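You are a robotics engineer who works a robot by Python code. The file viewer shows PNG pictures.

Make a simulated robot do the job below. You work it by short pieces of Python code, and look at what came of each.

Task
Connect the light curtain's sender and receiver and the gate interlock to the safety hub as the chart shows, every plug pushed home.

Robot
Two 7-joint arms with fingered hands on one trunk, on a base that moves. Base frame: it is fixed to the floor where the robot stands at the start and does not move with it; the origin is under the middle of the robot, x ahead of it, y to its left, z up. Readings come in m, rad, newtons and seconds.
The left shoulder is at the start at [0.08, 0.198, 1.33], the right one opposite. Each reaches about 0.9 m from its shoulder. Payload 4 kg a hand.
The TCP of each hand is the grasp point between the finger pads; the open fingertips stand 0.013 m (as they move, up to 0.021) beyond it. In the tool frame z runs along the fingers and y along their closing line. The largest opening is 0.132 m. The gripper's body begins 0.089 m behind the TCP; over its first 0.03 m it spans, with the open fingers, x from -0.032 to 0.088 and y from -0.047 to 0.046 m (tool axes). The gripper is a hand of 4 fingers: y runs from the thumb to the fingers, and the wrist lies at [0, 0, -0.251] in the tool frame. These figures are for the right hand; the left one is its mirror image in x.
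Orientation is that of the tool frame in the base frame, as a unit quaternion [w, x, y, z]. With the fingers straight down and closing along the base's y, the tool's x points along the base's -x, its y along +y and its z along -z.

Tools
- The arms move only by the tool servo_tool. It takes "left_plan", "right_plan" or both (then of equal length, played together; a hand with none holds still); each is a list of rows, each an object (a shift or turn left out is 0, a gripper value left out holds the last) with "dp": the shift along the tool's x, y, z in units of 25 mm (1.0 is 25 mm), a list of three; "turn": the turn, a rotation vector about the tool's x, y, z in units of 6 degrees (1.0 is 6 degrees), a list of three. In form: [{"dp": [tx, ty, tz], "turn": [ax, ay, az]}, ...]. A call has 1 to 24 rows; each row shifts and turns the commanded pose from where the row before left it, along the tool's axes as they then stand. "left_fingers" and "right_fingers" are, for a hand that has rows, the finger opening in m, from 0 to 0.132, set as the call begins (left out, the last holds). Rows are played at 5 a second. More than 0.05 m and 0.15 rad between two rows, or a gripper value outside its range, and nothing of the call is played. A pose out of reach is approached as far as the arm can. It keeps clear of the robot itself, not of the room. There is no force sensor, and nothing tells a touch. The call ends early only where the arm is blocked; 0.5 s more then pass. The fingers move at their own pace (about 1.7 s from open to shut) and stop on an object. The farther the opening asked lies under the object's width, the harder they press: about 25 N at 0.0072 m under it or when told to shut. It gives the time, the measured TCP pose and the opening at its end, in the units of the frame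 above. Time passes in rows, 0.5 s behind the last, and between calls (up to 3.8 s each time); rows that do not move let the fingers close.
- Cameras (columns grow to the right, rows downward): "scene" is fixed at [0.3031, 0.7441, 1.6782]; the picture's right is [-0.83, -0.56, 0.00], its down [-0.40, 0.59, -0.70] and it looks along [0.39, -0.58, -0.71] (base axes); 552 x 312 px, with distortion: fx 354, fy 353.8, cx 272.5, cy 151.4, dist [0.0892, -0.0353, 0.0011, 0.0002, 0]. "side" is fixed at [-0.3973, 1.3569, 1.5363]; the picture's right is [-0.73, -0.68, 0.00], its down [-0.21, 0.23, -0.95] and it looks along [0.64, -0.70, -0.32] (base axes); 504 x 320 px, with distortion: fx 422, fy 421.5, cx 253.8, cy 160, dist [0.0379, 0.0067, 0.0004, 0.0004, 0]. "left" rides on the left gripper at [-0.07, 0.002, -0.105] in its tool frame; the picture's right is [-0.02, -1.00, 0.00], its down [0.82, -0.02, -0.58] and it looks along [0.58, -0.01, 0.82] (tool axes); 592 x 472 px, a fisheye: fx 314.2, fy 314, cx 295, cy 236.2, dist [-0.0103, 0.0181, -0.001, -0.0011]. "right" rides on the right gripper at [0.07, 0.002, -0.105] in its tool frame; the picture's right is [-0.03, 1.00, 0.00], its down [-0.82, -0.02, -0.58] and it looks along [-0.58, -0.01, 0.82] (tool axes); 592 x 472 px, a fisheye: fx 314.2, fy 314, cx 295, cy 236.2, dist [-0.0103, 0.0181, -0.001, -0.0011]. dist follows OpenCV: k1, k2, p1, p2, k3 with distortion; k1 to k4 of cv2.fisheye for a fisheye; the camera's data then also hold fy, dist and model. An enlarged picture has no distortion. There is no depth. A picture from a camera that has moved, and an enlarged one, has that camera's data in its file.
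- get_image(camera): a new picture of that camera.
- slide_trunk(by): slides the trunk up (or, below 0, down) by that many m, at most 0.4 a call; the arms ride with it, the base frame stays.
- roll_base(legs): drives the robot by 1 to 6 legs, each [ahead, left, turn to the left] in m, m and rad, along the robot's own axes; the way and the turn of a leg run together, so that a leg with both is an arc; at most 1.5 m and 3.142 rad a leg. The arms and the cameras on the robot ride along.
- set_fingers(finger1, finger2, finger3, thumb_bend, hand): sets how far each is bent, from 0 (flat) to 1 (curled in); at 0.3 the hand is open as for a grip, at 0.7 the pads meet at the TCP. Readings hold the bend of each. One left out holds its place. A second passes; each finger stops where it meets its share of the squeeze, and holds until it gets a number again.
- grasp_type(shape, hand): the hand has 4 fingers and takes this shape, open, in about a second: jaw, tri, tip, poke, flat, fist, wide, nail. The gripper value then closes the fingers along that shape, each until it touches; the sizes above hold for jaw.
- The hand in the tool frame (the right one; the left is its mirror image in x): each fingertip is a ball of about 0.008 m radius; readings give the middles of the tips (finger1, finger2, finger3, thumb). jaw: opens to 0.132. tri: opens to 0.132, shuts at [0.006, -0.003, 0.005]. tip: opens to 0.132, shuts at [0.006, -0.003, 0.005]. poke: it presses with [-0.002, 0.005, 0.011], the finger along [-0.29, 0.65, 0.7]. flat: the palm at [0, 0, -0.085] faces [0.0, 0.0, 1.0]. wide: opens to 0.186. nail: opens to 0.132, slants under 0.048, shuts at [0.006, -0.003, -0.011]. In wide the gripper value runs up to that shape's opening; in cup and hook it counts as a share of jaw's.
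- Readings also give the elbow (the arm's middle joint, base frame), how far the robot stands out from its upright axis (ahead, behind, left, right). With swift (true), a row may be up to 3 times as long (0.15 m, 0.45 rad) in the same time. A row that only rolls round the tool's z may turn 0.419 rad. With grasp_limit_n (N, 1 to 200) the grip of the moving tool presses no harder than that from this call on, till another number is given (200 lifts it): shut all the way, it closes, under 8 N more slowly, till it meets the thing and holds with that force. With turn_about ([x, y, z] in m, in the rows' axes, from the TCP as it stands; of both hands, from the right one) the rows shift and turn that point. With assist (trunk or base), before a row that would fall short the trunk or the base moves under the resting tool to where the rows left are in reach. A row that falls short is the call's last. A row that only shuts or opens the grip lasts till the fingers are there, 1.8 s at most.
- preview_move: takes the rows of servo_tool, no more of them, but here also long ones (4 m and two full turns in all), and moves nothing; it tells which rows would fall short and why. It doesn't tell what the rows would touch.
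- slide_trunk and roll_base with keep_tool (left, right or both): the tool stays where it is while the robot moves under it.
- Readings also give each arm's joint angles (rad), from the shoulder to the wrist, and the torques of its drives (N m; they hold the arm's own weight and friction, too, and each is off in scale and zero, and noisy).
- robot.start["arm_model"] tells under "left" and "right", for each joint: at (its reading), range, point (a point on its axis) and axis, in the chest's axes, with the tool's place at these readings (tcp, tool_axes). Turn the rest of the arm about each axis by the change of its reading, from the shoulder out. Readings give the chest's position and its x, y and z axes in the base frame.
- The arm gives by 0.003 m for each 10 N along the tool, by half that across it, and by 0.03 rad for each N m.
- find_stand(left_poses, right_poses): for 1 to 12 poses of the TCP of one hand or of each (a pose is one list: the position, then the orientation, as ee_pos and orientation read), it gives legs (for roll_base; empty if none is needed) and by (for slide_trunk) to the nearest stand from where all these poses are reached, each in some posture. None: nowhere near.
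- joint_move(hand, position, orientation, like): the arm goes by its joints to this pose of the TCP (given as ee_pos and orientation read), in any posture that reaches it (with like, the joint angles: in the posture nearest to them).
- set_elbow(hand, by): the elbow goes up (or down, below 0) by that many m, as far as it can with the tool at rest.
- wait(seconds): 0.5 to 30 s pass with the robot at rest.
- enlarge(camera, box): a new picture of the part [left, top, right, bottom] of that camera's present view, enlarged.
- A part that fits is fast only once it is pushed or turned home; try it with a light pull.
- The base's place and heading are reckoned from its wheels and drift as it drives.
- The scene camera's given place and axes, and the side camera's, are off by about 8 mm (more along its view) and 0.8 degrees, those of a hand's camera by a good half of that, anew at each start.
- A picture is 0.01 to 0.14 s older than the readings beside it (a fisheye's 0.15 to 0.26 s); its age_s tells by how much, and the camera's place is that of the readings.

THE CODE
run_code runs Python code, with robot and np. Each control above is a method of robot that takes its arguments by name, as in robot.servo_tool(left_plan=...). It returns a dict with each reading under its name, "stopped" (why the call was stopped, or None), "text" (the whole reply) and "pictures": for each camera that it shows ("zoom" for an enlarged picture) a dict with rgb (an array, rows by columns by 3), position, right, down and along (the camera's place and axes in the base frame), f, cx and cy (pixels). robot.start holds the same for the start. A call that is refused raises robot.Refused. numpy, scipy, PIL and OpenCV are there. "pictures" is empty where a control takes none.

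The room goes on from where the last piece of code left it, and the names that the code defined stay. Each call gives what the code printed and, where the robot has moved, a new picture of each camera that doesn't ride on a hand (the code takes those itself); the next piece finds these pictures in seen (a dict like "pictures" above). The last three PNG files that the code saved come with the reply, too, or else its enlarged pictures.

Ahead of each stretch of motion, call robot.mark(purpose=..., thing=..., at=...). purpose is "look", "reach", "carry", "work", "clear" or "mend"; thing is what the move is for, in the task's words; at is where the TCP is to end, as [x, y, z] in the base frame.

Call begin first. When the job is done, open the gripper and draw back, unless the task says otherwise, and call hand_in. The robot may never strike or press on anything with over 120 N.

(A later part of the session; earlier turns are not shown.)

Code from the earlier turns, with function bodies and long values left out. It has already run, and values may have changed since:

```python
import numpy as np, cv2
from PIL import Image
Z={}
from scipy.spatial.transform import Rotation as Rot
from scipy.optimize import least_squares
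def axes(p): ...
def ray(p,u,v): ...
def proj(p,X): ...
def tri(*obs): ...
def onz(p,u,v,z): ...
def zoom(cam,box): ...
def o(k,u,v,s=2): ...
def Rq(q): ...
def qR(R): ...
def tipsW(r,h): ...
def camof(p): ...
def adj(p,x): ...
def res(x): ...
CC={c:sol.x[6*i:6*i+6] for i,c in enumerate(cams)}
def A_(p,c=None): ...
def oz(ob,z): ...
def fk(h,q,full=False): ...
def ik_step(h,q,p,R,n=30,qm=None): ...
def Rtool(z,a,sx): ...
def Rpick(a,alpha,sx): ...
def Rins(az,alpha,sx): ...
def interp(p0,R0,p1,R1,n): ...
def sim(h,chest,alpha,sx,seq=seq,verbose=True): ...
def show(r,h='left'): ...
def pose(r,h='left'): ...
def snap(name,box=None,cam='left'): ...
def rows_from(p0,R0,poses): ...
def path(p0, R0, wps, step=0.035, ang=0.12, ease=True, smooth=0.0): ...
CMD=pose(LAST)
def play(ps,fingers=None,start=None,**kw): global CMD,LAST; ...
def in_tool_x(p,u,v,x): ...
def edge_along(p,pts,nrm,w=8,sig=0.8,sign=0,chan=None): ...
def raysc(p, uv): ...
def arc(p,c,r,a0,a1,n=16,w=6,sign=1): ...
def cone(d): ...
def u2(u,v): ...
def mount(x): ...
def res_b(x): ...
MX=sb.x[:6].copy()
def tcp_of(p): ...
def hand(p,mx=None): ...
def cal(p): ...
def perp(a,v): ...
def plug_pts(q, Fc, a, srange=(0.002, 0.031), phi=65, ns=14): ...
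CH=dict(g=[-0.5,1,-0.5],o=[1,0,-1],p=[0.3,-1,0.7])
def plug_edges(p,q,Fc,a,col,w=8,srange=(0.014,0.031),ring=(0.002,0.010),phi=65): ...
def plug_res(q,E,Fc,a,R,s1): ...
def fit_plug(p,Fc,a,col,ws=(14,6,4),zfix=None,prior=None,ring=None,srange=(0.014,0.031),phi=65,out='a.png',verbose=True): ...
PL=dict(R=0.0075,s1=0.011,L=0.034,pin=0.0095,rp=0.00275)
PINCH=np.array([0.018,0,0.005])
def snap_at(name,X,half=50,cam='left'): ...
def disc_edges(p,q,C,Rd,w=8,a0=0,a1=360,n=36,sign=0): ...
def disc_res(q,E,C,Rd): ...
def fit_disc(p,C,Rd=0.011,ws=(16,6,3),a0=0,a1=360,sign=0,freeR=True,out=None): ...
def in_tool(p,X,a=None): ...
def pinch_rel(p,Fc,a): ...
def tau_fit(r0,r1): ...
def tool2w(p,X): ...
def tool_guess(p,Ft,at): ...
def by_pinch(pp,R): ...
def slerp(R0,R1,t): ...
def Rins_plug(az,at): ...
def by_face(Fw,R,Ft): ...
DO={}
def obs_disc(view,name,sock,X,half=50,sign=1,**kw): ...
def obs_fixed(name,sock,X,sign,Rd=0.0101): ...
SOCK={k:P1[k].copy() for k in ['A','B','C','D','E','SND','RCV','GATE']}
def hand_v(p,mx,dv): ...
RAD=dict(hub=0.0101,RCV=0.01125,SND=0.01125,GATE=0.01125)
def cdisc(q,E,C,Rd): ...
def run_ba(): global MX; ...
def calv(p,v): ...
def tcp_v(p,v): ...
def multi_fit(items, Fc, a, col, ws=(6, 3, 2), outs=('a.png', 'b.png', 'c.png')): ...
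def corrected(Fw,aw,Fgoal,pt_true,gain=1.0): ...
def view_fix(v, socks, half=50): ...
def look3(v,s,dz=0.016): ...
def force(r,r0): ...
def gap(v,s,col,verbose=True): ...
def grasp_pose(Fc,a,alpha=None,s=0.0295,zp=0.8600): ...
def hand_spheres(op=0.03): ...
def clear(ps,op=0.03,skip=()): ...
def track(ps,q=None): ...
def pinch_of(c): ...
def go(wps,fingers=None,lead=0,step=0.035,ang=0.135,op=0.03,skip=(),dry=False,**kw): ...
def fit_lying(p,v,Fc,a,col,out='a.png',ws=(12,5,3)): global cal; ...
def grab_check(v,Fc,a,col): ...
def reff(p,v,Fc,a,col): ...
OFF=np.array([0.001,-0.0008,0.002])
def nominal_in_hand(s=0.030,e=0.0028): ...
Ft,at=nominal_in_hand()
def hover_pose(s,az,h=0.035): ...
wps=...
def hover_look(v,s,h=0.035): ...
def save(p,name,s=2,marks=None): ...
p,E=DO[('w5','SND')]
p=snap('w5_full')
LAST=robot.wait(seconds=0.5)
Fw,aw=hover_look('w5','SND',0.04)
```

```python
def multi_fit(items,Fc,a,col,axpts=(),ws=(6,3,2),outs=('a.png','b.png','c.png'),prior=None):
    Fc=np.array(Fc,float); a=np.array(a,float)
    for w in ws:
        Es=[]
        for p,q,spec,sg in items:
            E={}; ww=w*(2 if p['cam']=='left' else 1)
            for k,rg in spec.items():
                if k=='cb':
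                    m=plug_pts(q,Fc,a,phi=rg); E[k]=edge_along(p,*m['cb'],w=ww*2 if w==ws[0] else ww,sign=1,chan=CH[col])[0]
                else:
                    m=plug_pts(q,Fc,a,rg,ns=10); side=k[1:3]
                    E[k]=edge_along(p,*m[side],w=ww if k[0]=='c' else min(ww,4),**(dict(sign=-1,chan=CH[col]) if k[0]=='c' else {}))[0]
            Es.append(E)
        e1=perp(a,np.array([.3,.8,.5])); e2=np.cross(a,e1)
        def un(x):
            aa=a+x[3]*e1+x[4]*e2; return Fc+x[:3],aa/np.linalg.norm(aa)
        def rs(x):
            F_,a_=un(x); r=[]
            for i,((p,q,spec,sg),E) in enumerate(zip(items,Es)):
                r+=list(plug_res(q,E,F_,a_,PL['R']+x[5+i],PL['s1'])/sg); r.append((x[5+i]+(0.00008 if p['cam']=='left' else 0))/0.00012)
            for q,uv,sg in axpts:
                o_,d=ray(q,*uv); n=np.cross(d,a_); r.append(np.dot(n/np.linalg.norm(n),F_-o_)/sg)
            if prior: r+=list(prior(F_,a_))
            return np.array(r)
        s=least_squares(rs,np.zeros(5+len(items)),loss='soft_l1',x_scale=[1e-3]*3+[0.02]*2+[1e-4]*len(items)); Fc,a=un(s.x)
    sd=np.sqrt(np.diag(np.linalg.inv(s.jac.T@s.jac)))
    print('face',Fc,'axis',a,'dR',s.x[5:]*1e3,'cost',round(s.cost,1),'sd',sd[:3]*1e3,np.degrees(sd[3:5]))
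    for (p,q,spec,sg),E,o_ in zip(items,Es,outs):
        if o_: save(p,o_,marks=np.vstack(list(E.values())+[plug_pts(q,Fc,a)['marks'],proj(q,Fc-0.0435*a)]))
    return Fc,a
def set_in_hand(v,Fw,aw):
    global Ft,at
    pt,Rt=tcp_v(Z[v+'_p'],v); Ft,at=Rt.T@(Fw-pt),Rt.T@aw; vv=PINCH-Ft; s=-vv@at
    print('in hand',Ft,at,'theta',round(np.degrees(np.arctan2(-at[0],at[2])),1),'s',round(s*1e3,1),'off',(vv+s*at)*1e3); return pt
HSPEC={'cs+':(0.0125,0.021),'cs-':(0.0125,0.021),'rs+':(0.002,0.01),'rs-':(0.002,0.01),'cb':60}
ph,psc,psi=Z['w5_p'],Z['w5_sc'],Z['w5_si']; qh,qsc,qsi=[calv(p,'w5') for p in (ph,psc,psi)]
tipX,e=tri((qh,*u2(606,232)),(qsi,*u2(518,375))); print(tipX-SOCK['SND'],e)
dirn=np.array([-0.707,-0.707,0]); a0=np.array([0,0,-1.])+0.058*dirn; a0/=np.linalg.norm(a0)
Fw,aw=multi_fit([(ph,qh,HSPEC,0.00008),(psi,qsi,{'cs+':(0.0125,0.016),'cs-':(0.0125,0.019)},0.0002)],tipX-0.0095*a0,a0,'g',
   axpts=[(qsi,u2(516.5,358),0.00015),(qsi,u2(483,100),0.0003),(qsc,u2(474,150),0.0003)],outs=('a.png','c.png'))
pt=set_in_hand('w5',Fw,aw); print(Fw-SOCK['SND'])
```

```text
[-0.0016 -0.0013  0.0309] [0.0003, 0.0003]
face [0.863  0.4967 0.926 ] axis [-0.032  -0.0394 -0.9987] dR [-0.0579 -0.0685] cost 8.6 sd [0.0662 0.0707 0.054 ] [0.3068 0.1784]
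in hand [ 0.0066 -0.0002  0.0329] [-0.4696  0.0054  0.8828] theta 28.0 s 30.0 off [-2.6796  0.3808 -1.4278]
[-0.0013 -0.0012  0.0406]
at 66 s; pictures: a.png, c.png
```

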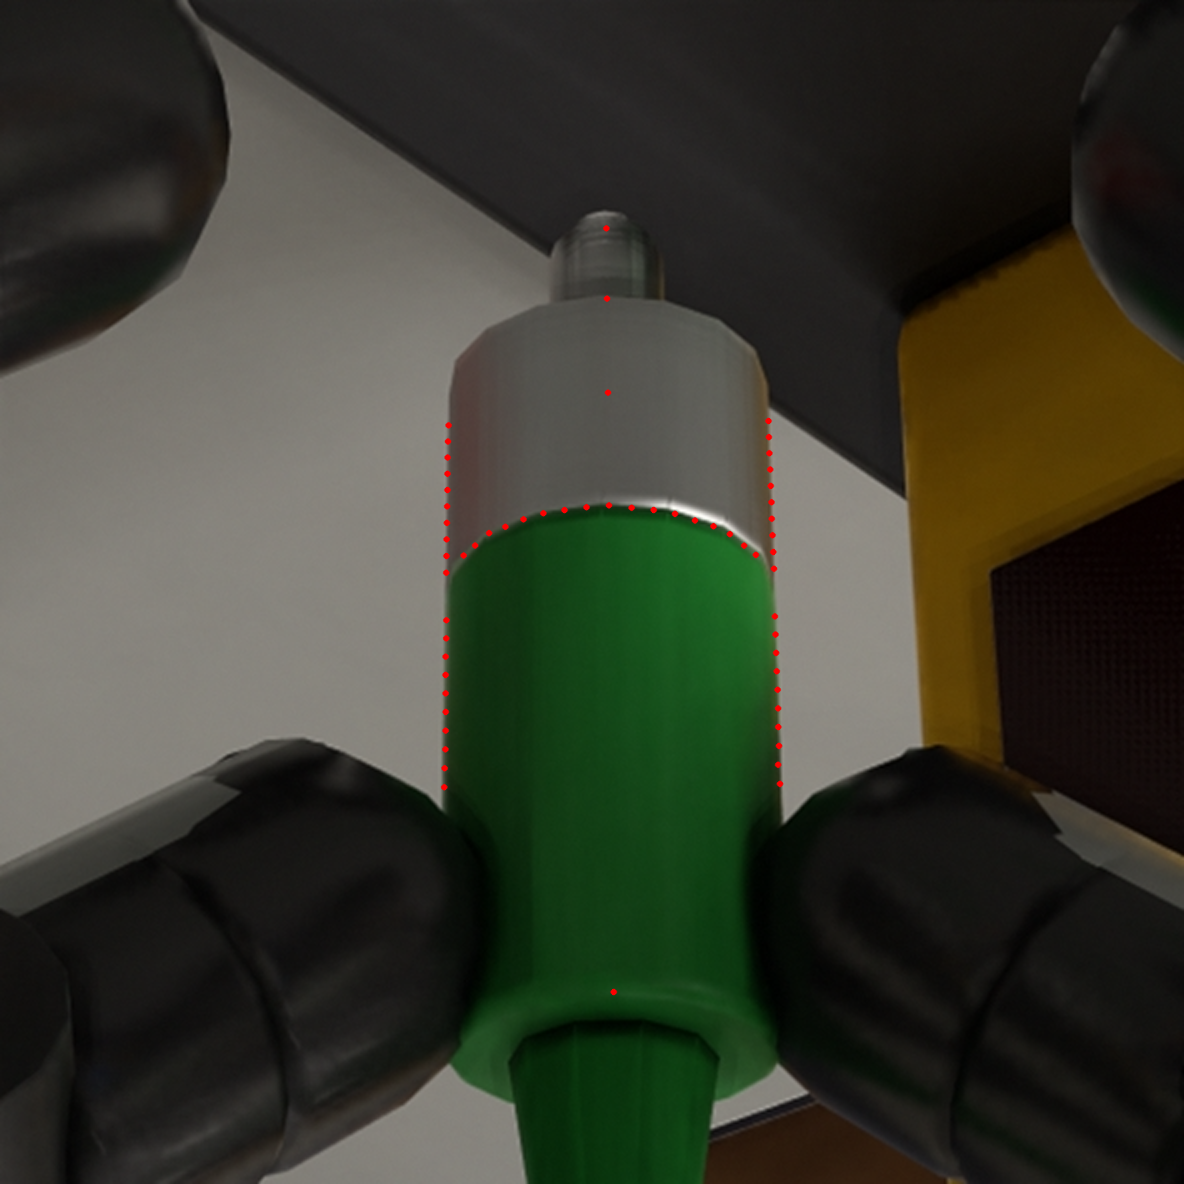

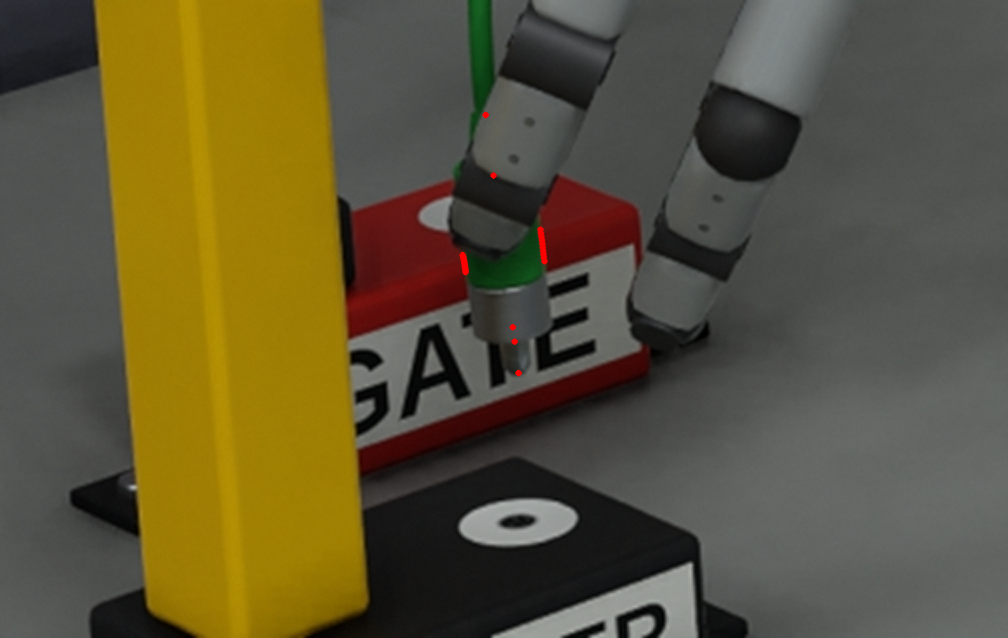

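```python
def to_hover(s,Fw,aw,pt,h=0.0122,gain=1.0):
    goal=corrected(Fw,aw,SOCK[s]+[0,0,h],pt,gain); mid=(goal[0]+[0,0,0.008],goal[1])
    ps=path(*CMD,[mid,goal],step=0.011,ang=0.05)+[goal]
    print('clear',clear([(goal[0]+OFF-[0,0,h],goal[1])]))
    return play(ps)
def near_look(v,s,arc=(135,315),extra={}):
    socks={s:dict(a0=arc[0],a1=arc[1])}; socks.update(extra); view_fix(v,socks)
    ph=snap_at(v+'_p',SOCK[s]+[0,0,0.018],55); qh=calv(ph,v); pt,Rt=tcp_v(ph,v); Fw,aw=pt+Rt@Ft,Rt@at; print('pred',Fw-SOCK[s],aw)
    save(ph,'a.png',marks=np.vstack([plug_pts(qh,Fw,aw)['marks'],proj(qh,SOCK[s])]))
    psc=snap_at(v+'_sc',SOCK[s]+[0,0,0.02],30,'scene'); save(psc,'b.png',marks=proj(cal(psc),[Fw+0.0095*aw,SOCK[s]]))
    psi=snap_at(v+'_si',SOCK[s]+[0,0,0.02],18,'side'); save(psi,'c.png',marks=proj(cal(psi),[Fw+0.0095*aw,Fw-0.0435*aw,SOCK[s]]))
    return Fw,aw,pt
r=to_hover('SND',Fw,aw,pt); R_free=r
Fw,aw,pt=near_look('w6','SND',(110,340))
```

```text
clear {'snd': (np.float64(5.8), 0, [-0.018, -0.023, 0.005]), 'sndpost': (np.float64(17.7), 0, [0.018, -0.033, -0.004]), 'sndlug': (np.float64(29.2), 0, [-0.018, 0.023, 0.005])}
t 67.6 stopped None pos [0.8508 0.484  0.9222] err mm [1.9 0.3 1.3] rot err deg [-0.12  0.04  0.1 ] w 0.0311
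   q [0.452, 0.035, 0.969, 0.827, 0.332, -1.637, -0.749] tau [0.18, 18.7, 11.79, 8.04, -0.25, 0.29, -0.16] chest [0.2637, -0.0031, 1.3307]
disc [0.8634 0.4983 0.8854] R mm 11.009 rms mm 0.035
view w6 [ 0.27   -1.2549  0.7905] [ 0.0004 -0.0045 -0.0016] cost 7.6
pred [0.0005 0.0001 0.013 ] [ 0.0009 -0.0031 -1.    ]
at 68 s; pictures: scene, side, a.png, b.png, c.png
```

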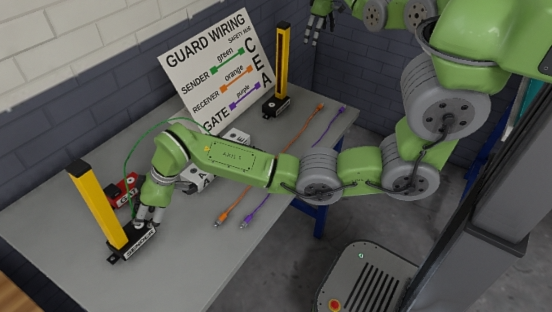

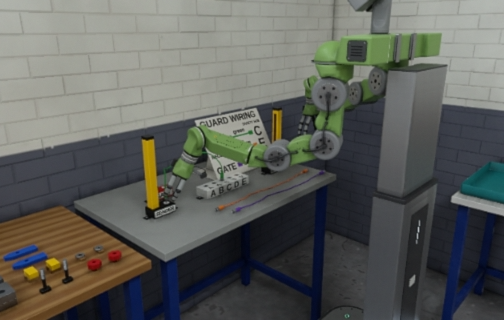

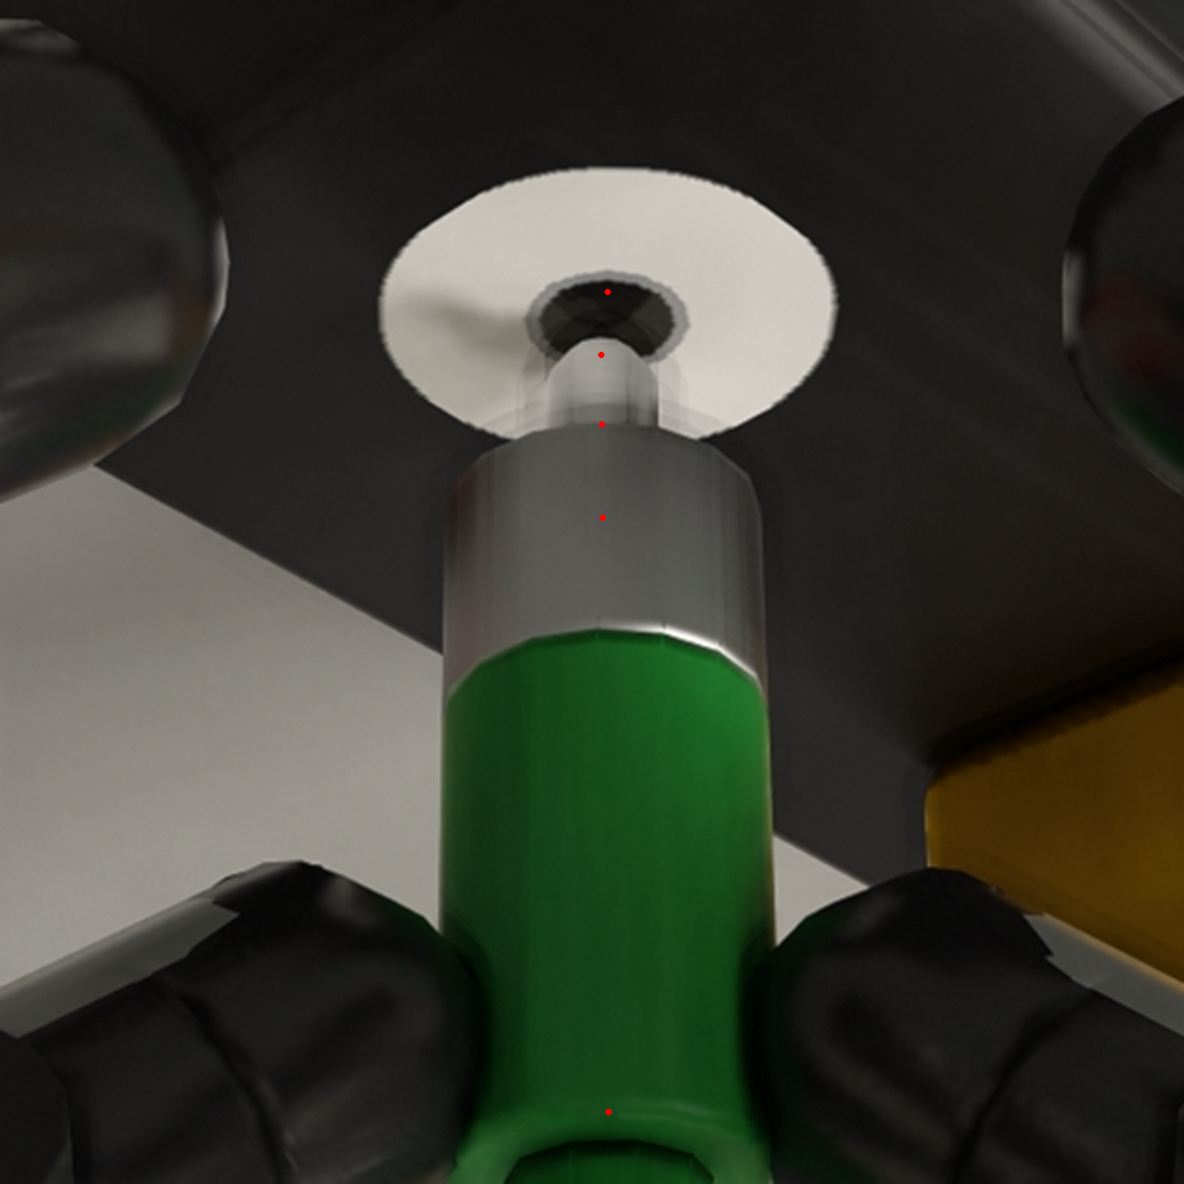

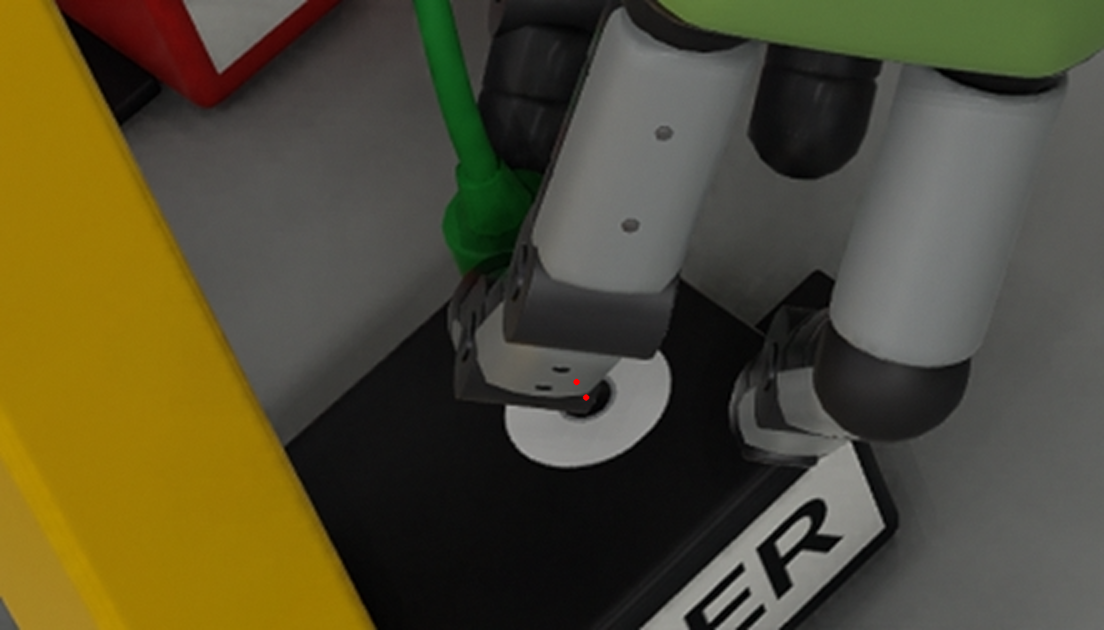

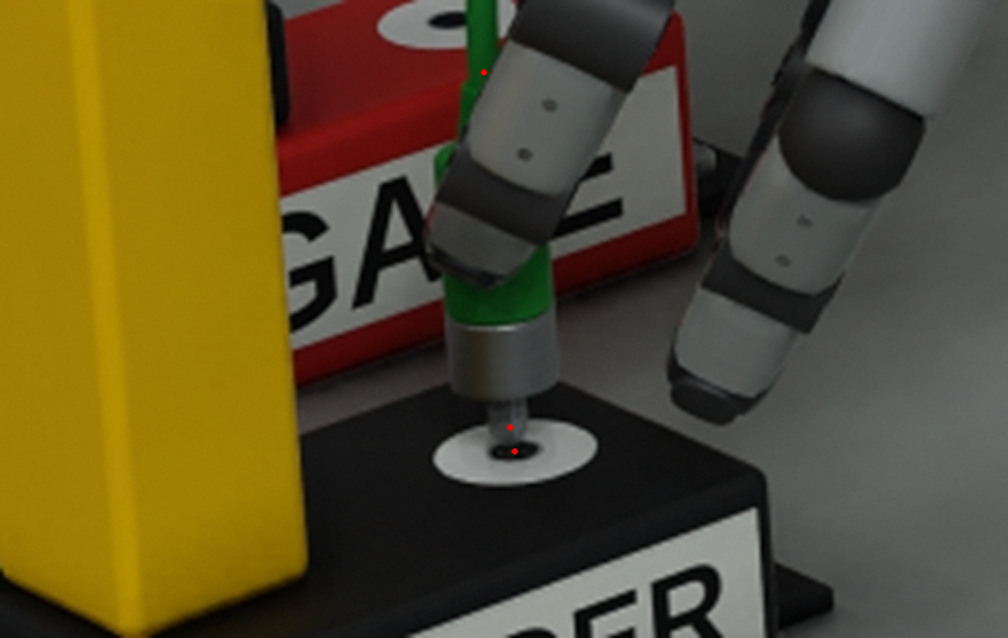

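```python
TRUE={}
def with_pose(p,pt,Rt):
    cp,ca=mount(MX); q=dict(p); q['position']=pt+Rt@cp; q['right'],q['down'],q['along']=ca@Rt.T; return q
def calv(p,v): return with_pose(p,*TRUE[v]) if p['cam']=='left' else adj(p,CC[p['cam']])
def tcp_v(p,v): return TRUE[v]
def view_fix(v,socks,half=50,pics={},show=None):
    obs=[]; pr,Rr=pose(LAST)
    for s,kw in socks.items():
        p=pics.get(s) or snap_at(f'{v}_{s}',SOCK[s],half); Rd=RAD['hub' if s in 'ABCDE' else s]
        C,_,E=fit_disc(p,SOCK[s],Rd,ws=(30,10,3),sign=1 if s in 'ABCDE' else -1,freeR=False,**kw); obs.append((p,E,s,Rd))
        if show: save(p,show,marks=E)
    pt,Rt=tcp_of(obs[0][0]); un=lambda x:(pt+x[:3],Rot.from_rotvec(x[3:]).as_matrix()@Rt)
    def rs(x):
        r=list(x[:3]/0.0009)+list((x[:3]-(pr-pt))/0.0009)+list(x[3:]/0.001)
        for p,E,s,Rd in obs: r+=list(disc_res(with_pose(p,*un(x)),E,SOCK[s],Rd)/0.00008)
        return np.array(r)
    s=least_squares(rs,np.zeros(6),x_scale=1e-3,loss='soft_l1'); TRUE[v]=un(s.x); print('view',v,s.x[:3]*1e3,np.degrees(s.x[3:]),'cost',round(s.cost,1),'true-cmd',(TRUE[v][0]-CMD[0])*1e3)
view_fix('w6',{'SND':dict(a0=110,a1=340)},pics={'SND':Z['w6_p']})
ph,psc,psi=Z['w6_p'],Z['w6_sc'],Z['w6_si']; qh,qsc,qsi=[calv(p,'w6') for p in (ph,psc,psi)]
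pt,Rt=TRUE['w6']; Fw,aw=pt+Rt@Ft,Rt@at; print('pred',Fw-SOCK['SND'],aw)
Fw,aw=multi_fit([(ph,qh,HSPEC,0.00008),(psi,qsi,{'cs+':(0.0125,0.016),'cs-':(0.0125,0.019),'rs+':(0.002,0.009),'rs-':(0.002,0.009)},0.0002)],Fw,aw,'g',
   axpts=[(qsi,u2(508,420),0.00015),(qsi,u2(482,60),0.0003)],outs=('a.png','c.png'))
pt=set_in_hand('w6',Fw,aw); print('face',Fw-SOCK['SND'],'tip',Fw+0.0095*aw-SOCK['SND'])
```

```text
disc [0.8642 0.4992 0.8861] R mm 11.126 rms mm 0.033
view w6 [ 0.1957 -1.2804 -0.7871] [ 0.0004  0.0012 -0.0011] cost 5.1 true-cmd [ 1.1628 -1.0356  1.9238]
pred [0.0004 0.0001 0.0114] [ 0.0008 -0.003  -1.    ]
face [0.8651 0.4982 0.8967] axis [ 0.003  -0.0029 -1.    ] dR [-0.0242 -0.009 ] cost 22.1 sd [0.0511 0.0514 0.06  ] [0.28   0.1818]
in hand [ 0.0068 -0.0002  0.0332] [-0.4682  0.0068  0.8836] theta 27.9 s 30.2 off [-2.9399  0.434  -1.561 ]
face [0.0007 0.0003 0.0113] tip [0.0007 0.0003 0.0018]
at 68 s; pictures: a.png, c.png
```

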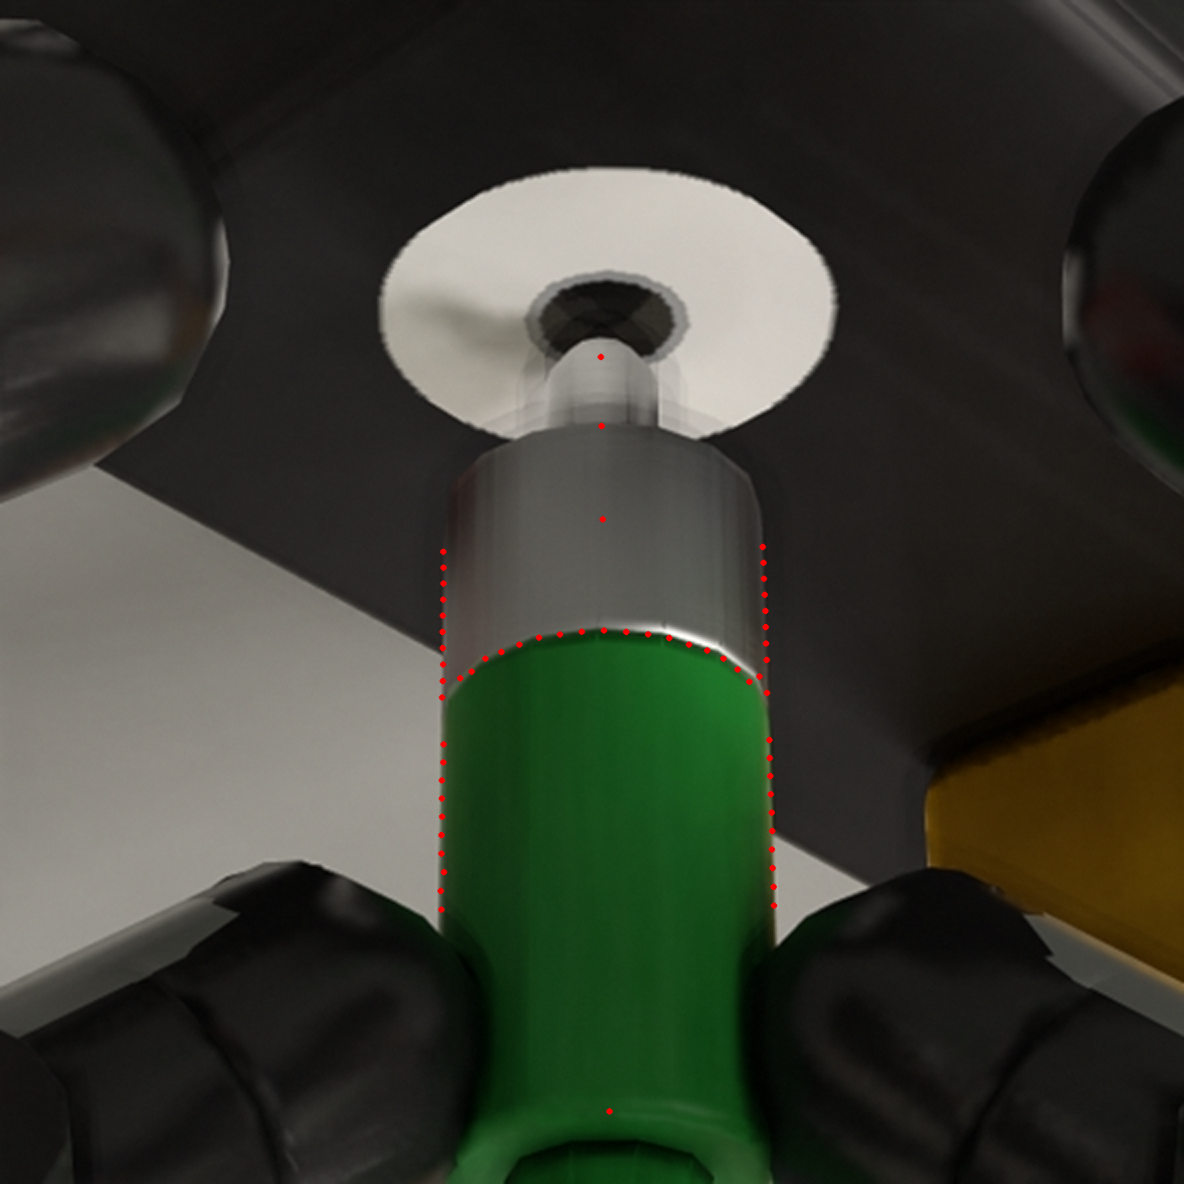

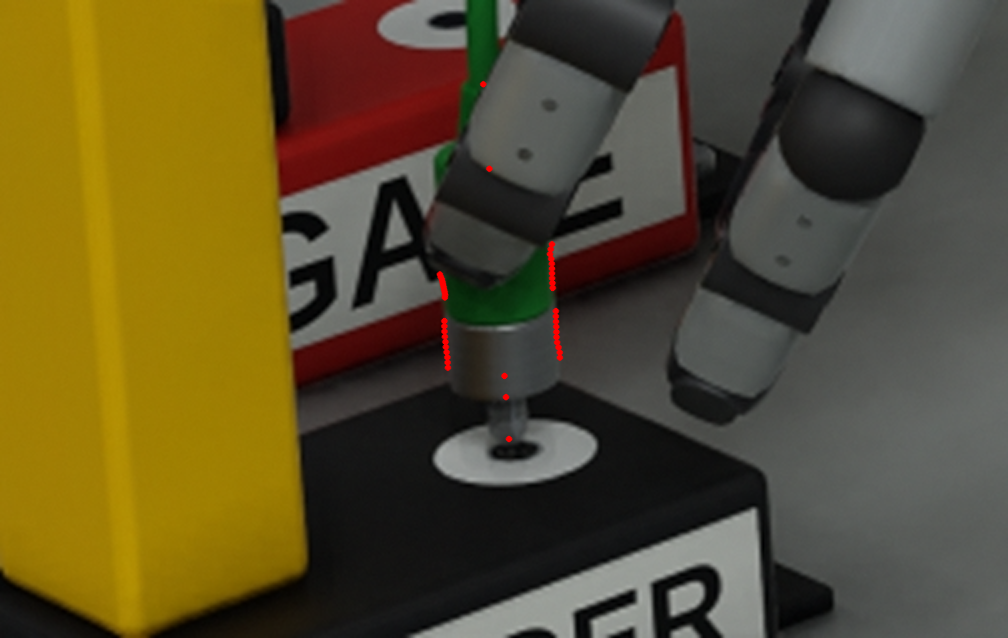

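```python
def press(s,Fw,aw,az,extra=0.0055,comp=0.0007):
    global C_PRESS
    c0,Rr=CMD; d=SOCK[s]-(Fw+0.006*aw); d[2]=0; h=Fw[2]-SOCK[s][2]; fw=np.array([np.cos(np.radians(az)),np.sin(np.radians(az)),0])
    tot=h+extra; zs=[0.0004,0.002]+list(np.linspace(0.002,tot,7)[1:]); ps=[]
    for z in zs:
        load=np.clip((z-(h-0.008))/(tot-(h-0.008)),0,1); ps.append((c0+d-fw*comp*load+[0,0,-z],Rr))
    C_PRESS=(c0+d+[0,0,-h],Rr)
    r=play(ps+[ps[-1]]); print(r['left_bend'],r['left_fingertips'],'F',force(r,R_free)); return r
def gap_hand(v,s,col,arc):
    p=Z[v+'_p']; view_fix(v,{s:dict(a0=arc[0],a1=arc[1])},pics={s:p}); q=calv(p,v); h=0.001
    for w in (40,10,3):
        m=plug_pts(q,SOCK[s]+[0,0,h],np.array([0,0,-1.]),phi=40); e,st=edge_along(p,*m['cb'],w=w,sign=1,chan=CH[col])
        n=m['cb'][1]; h+=np.median(((e-m['cb'][0])*n).sum(1)/(n*n).sum(1))*1e-4
    print('gap by hand camera mm',round(h*1e3,2)); return h
robot.mark(purpose='work',thing='green plug into the sender socket',at=(CMD[0]+[0,0,-0.0113]).tolist())
r=press('SND',Fw,aw,45)
look3('w7','SND'); gap('w7','SND','g'); gap_hand('w7','SND','g',(130,320))
```

```text
t 69.9 stopped None pos [0.8474 0.4828 0.9102] err mm [-0.3 -0.1  6.1] rot err deg [ 0.3  -0.54 -0.1 ] w 0.0311
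   q [0.45, 0.019, 0.948, 0.836, 0.309, -1.59, -0.763] tau [1.0, 14.83, 8.47, 4.7, -0.02, -0.07, -0.14] chest [0.2632, -0.0031, 1.3306]
[0.61, 0.68, 0.67, 0.6] [[-0.0179, 0.0226, 0.0049], [0.0183, 0.012, 0.0051], [0.0175, -0.0133, 0.0064], [-0.0179, -0.0232, 0.0054]] F [-1.5361 -1.5641  7.7188]
w7 face over socket, mm (scene, side): [np.float64(3.71), np.float64(4.43)]
disc [0.8657 0.5001 0.886 ] R mm 11.126 rms mm 0.033
view w7 [-1.2898 -2.2063 -0.6177] [-0.0065  0.0019 -0.0016] cost 7.0 true-cmd [ 0.2839 -2.1605  5.5714]
gap by hand camera mm 4.88
at 70 s; pictures: scene, side, a.png, b.png, c.png
```

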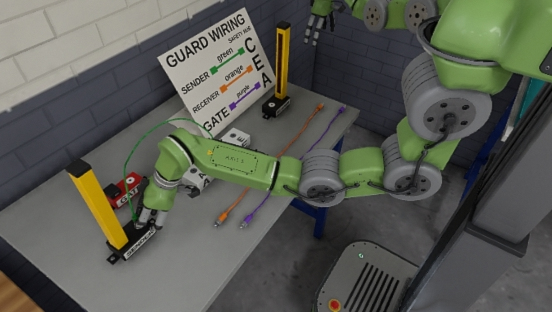

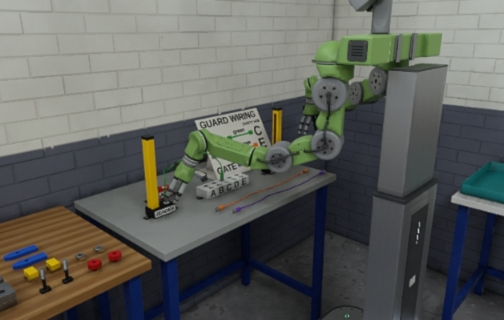

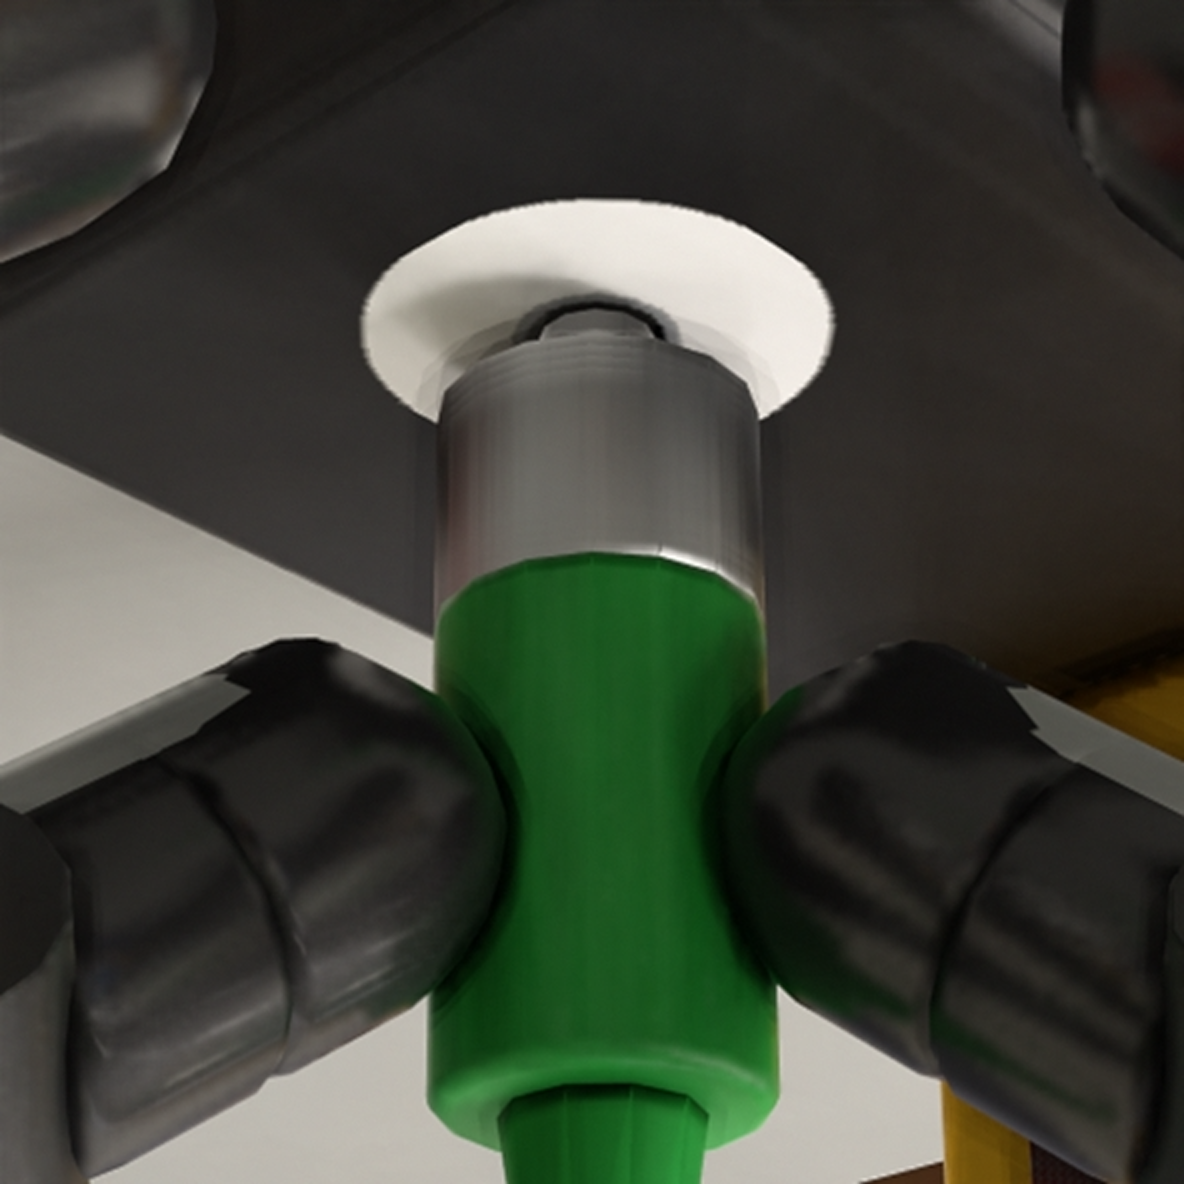

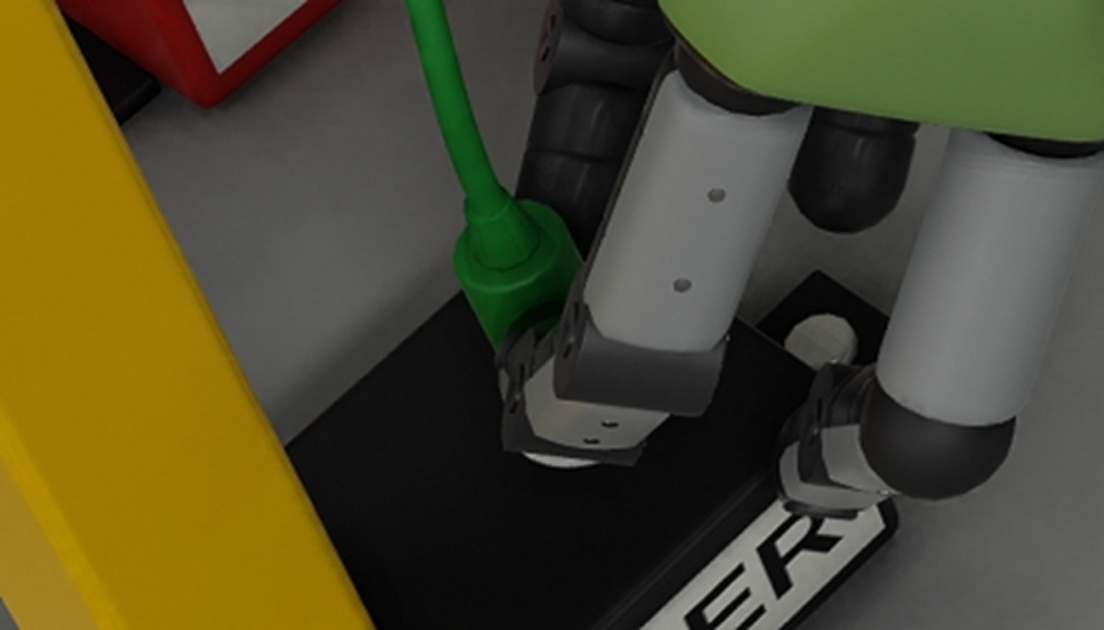

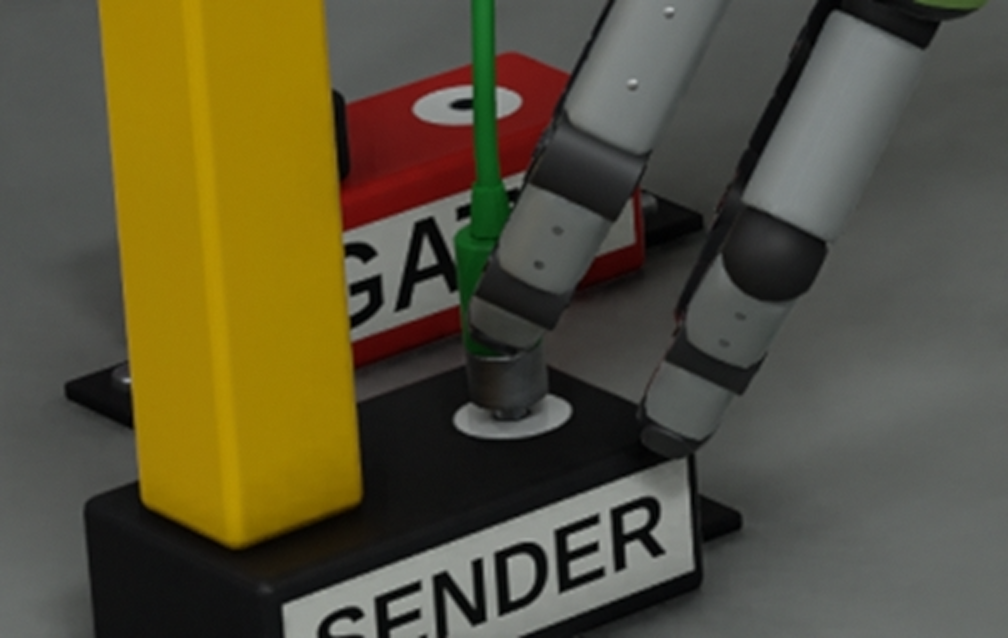

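```python
robot.mark(purpose='mend',thing='green plug into the sender socket',at=[0.851,0.486,0.917])
c0,Rr=CMD
r=play([(c0+[0.0002,0.0002,0.002],Rr),(c0+[0.0004,0.0004,0.0038],Rr)])
r=robot.set_fingers(finger2=0.62,finger3=0.62,hand='left'); LAST=r; print(r['t'],r['left_ee_pos'],r['left_bend'],r['left_fingertips'])
OFFu=np.array([0.0010,-0.0010,0.0005])
goal=(SOCK['SND']+[0,0,0.0046+0.030]-Rr@PINCH-OFFu,Rr)
r=play(path(*CMD,[goal],step=0.005)+[goal]); R_free=r
look3('w8','SND'); gap('w8','SND','g'); h=gap_hand('w8','SND','g',(130,320))
pt,Rt=TRUE['w8']; print('pinch rel socket',pt+Rt@PINCH-SOCK['SND'])
```

```text
t 70.7 stopped None pos [0.8482 0.4829 0.9108] err mm [ 0.1 -0.4  2.9] rot err deg [-0.   -0.18  0.02] w 0.0311
   q [0.45, 0.023, 0.949, 0.831, 0.314, -1.6, -0.759] tau [0.79, 18.07, 10.6, 6.28, -0.18, 0.06, -0.09] chest [0.2637, -0.0027, 1.3306]
71.7 [0.8492, 0.4836, 0.9094] [0.61, 0.62, 0.62, 0.6] [[-0.0179, 0.0226, 0.0049], [0.0185, 0.0219, 0.0049], [0.0181, -0.0218, 0.0045], [-0.0179, -0.0232, 0.0054]]
t 72.4 stopped None pos [0.8504 0.4844 0.9165] err mm [-0.1 -1.5  1. ] rot err deg [-0.11 -0.2  -0.05] w 0.031
   q [0.454, 0.037, 0.958, 0.824, 0.325, -1.62, -0.756] tau [0.43, 19.51, 11.24, 7.21, -0.14, 0.19, -0.07] chest [0.2639, -0.0023, 1.33]
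w8 face over socket, mm (scene, side): [np.float64(6.11), np.float64(4.83)]
disc [0.8728 0.5076 0.8735] R mm 11.126 rms mm 0.162
view w8 [-7.1293 -8.3944 10.2649] [0.0051 0.0123 0.0002] cost 94.2 true-cmd [-6.1354 -9.8455 12.9462]
gap by hand camera mm 1.18
pinch rel socket [-0.0072 -0.0088  0.0471]
at 72 s; pictures: scene, side, a.png, b.png, c.png
```

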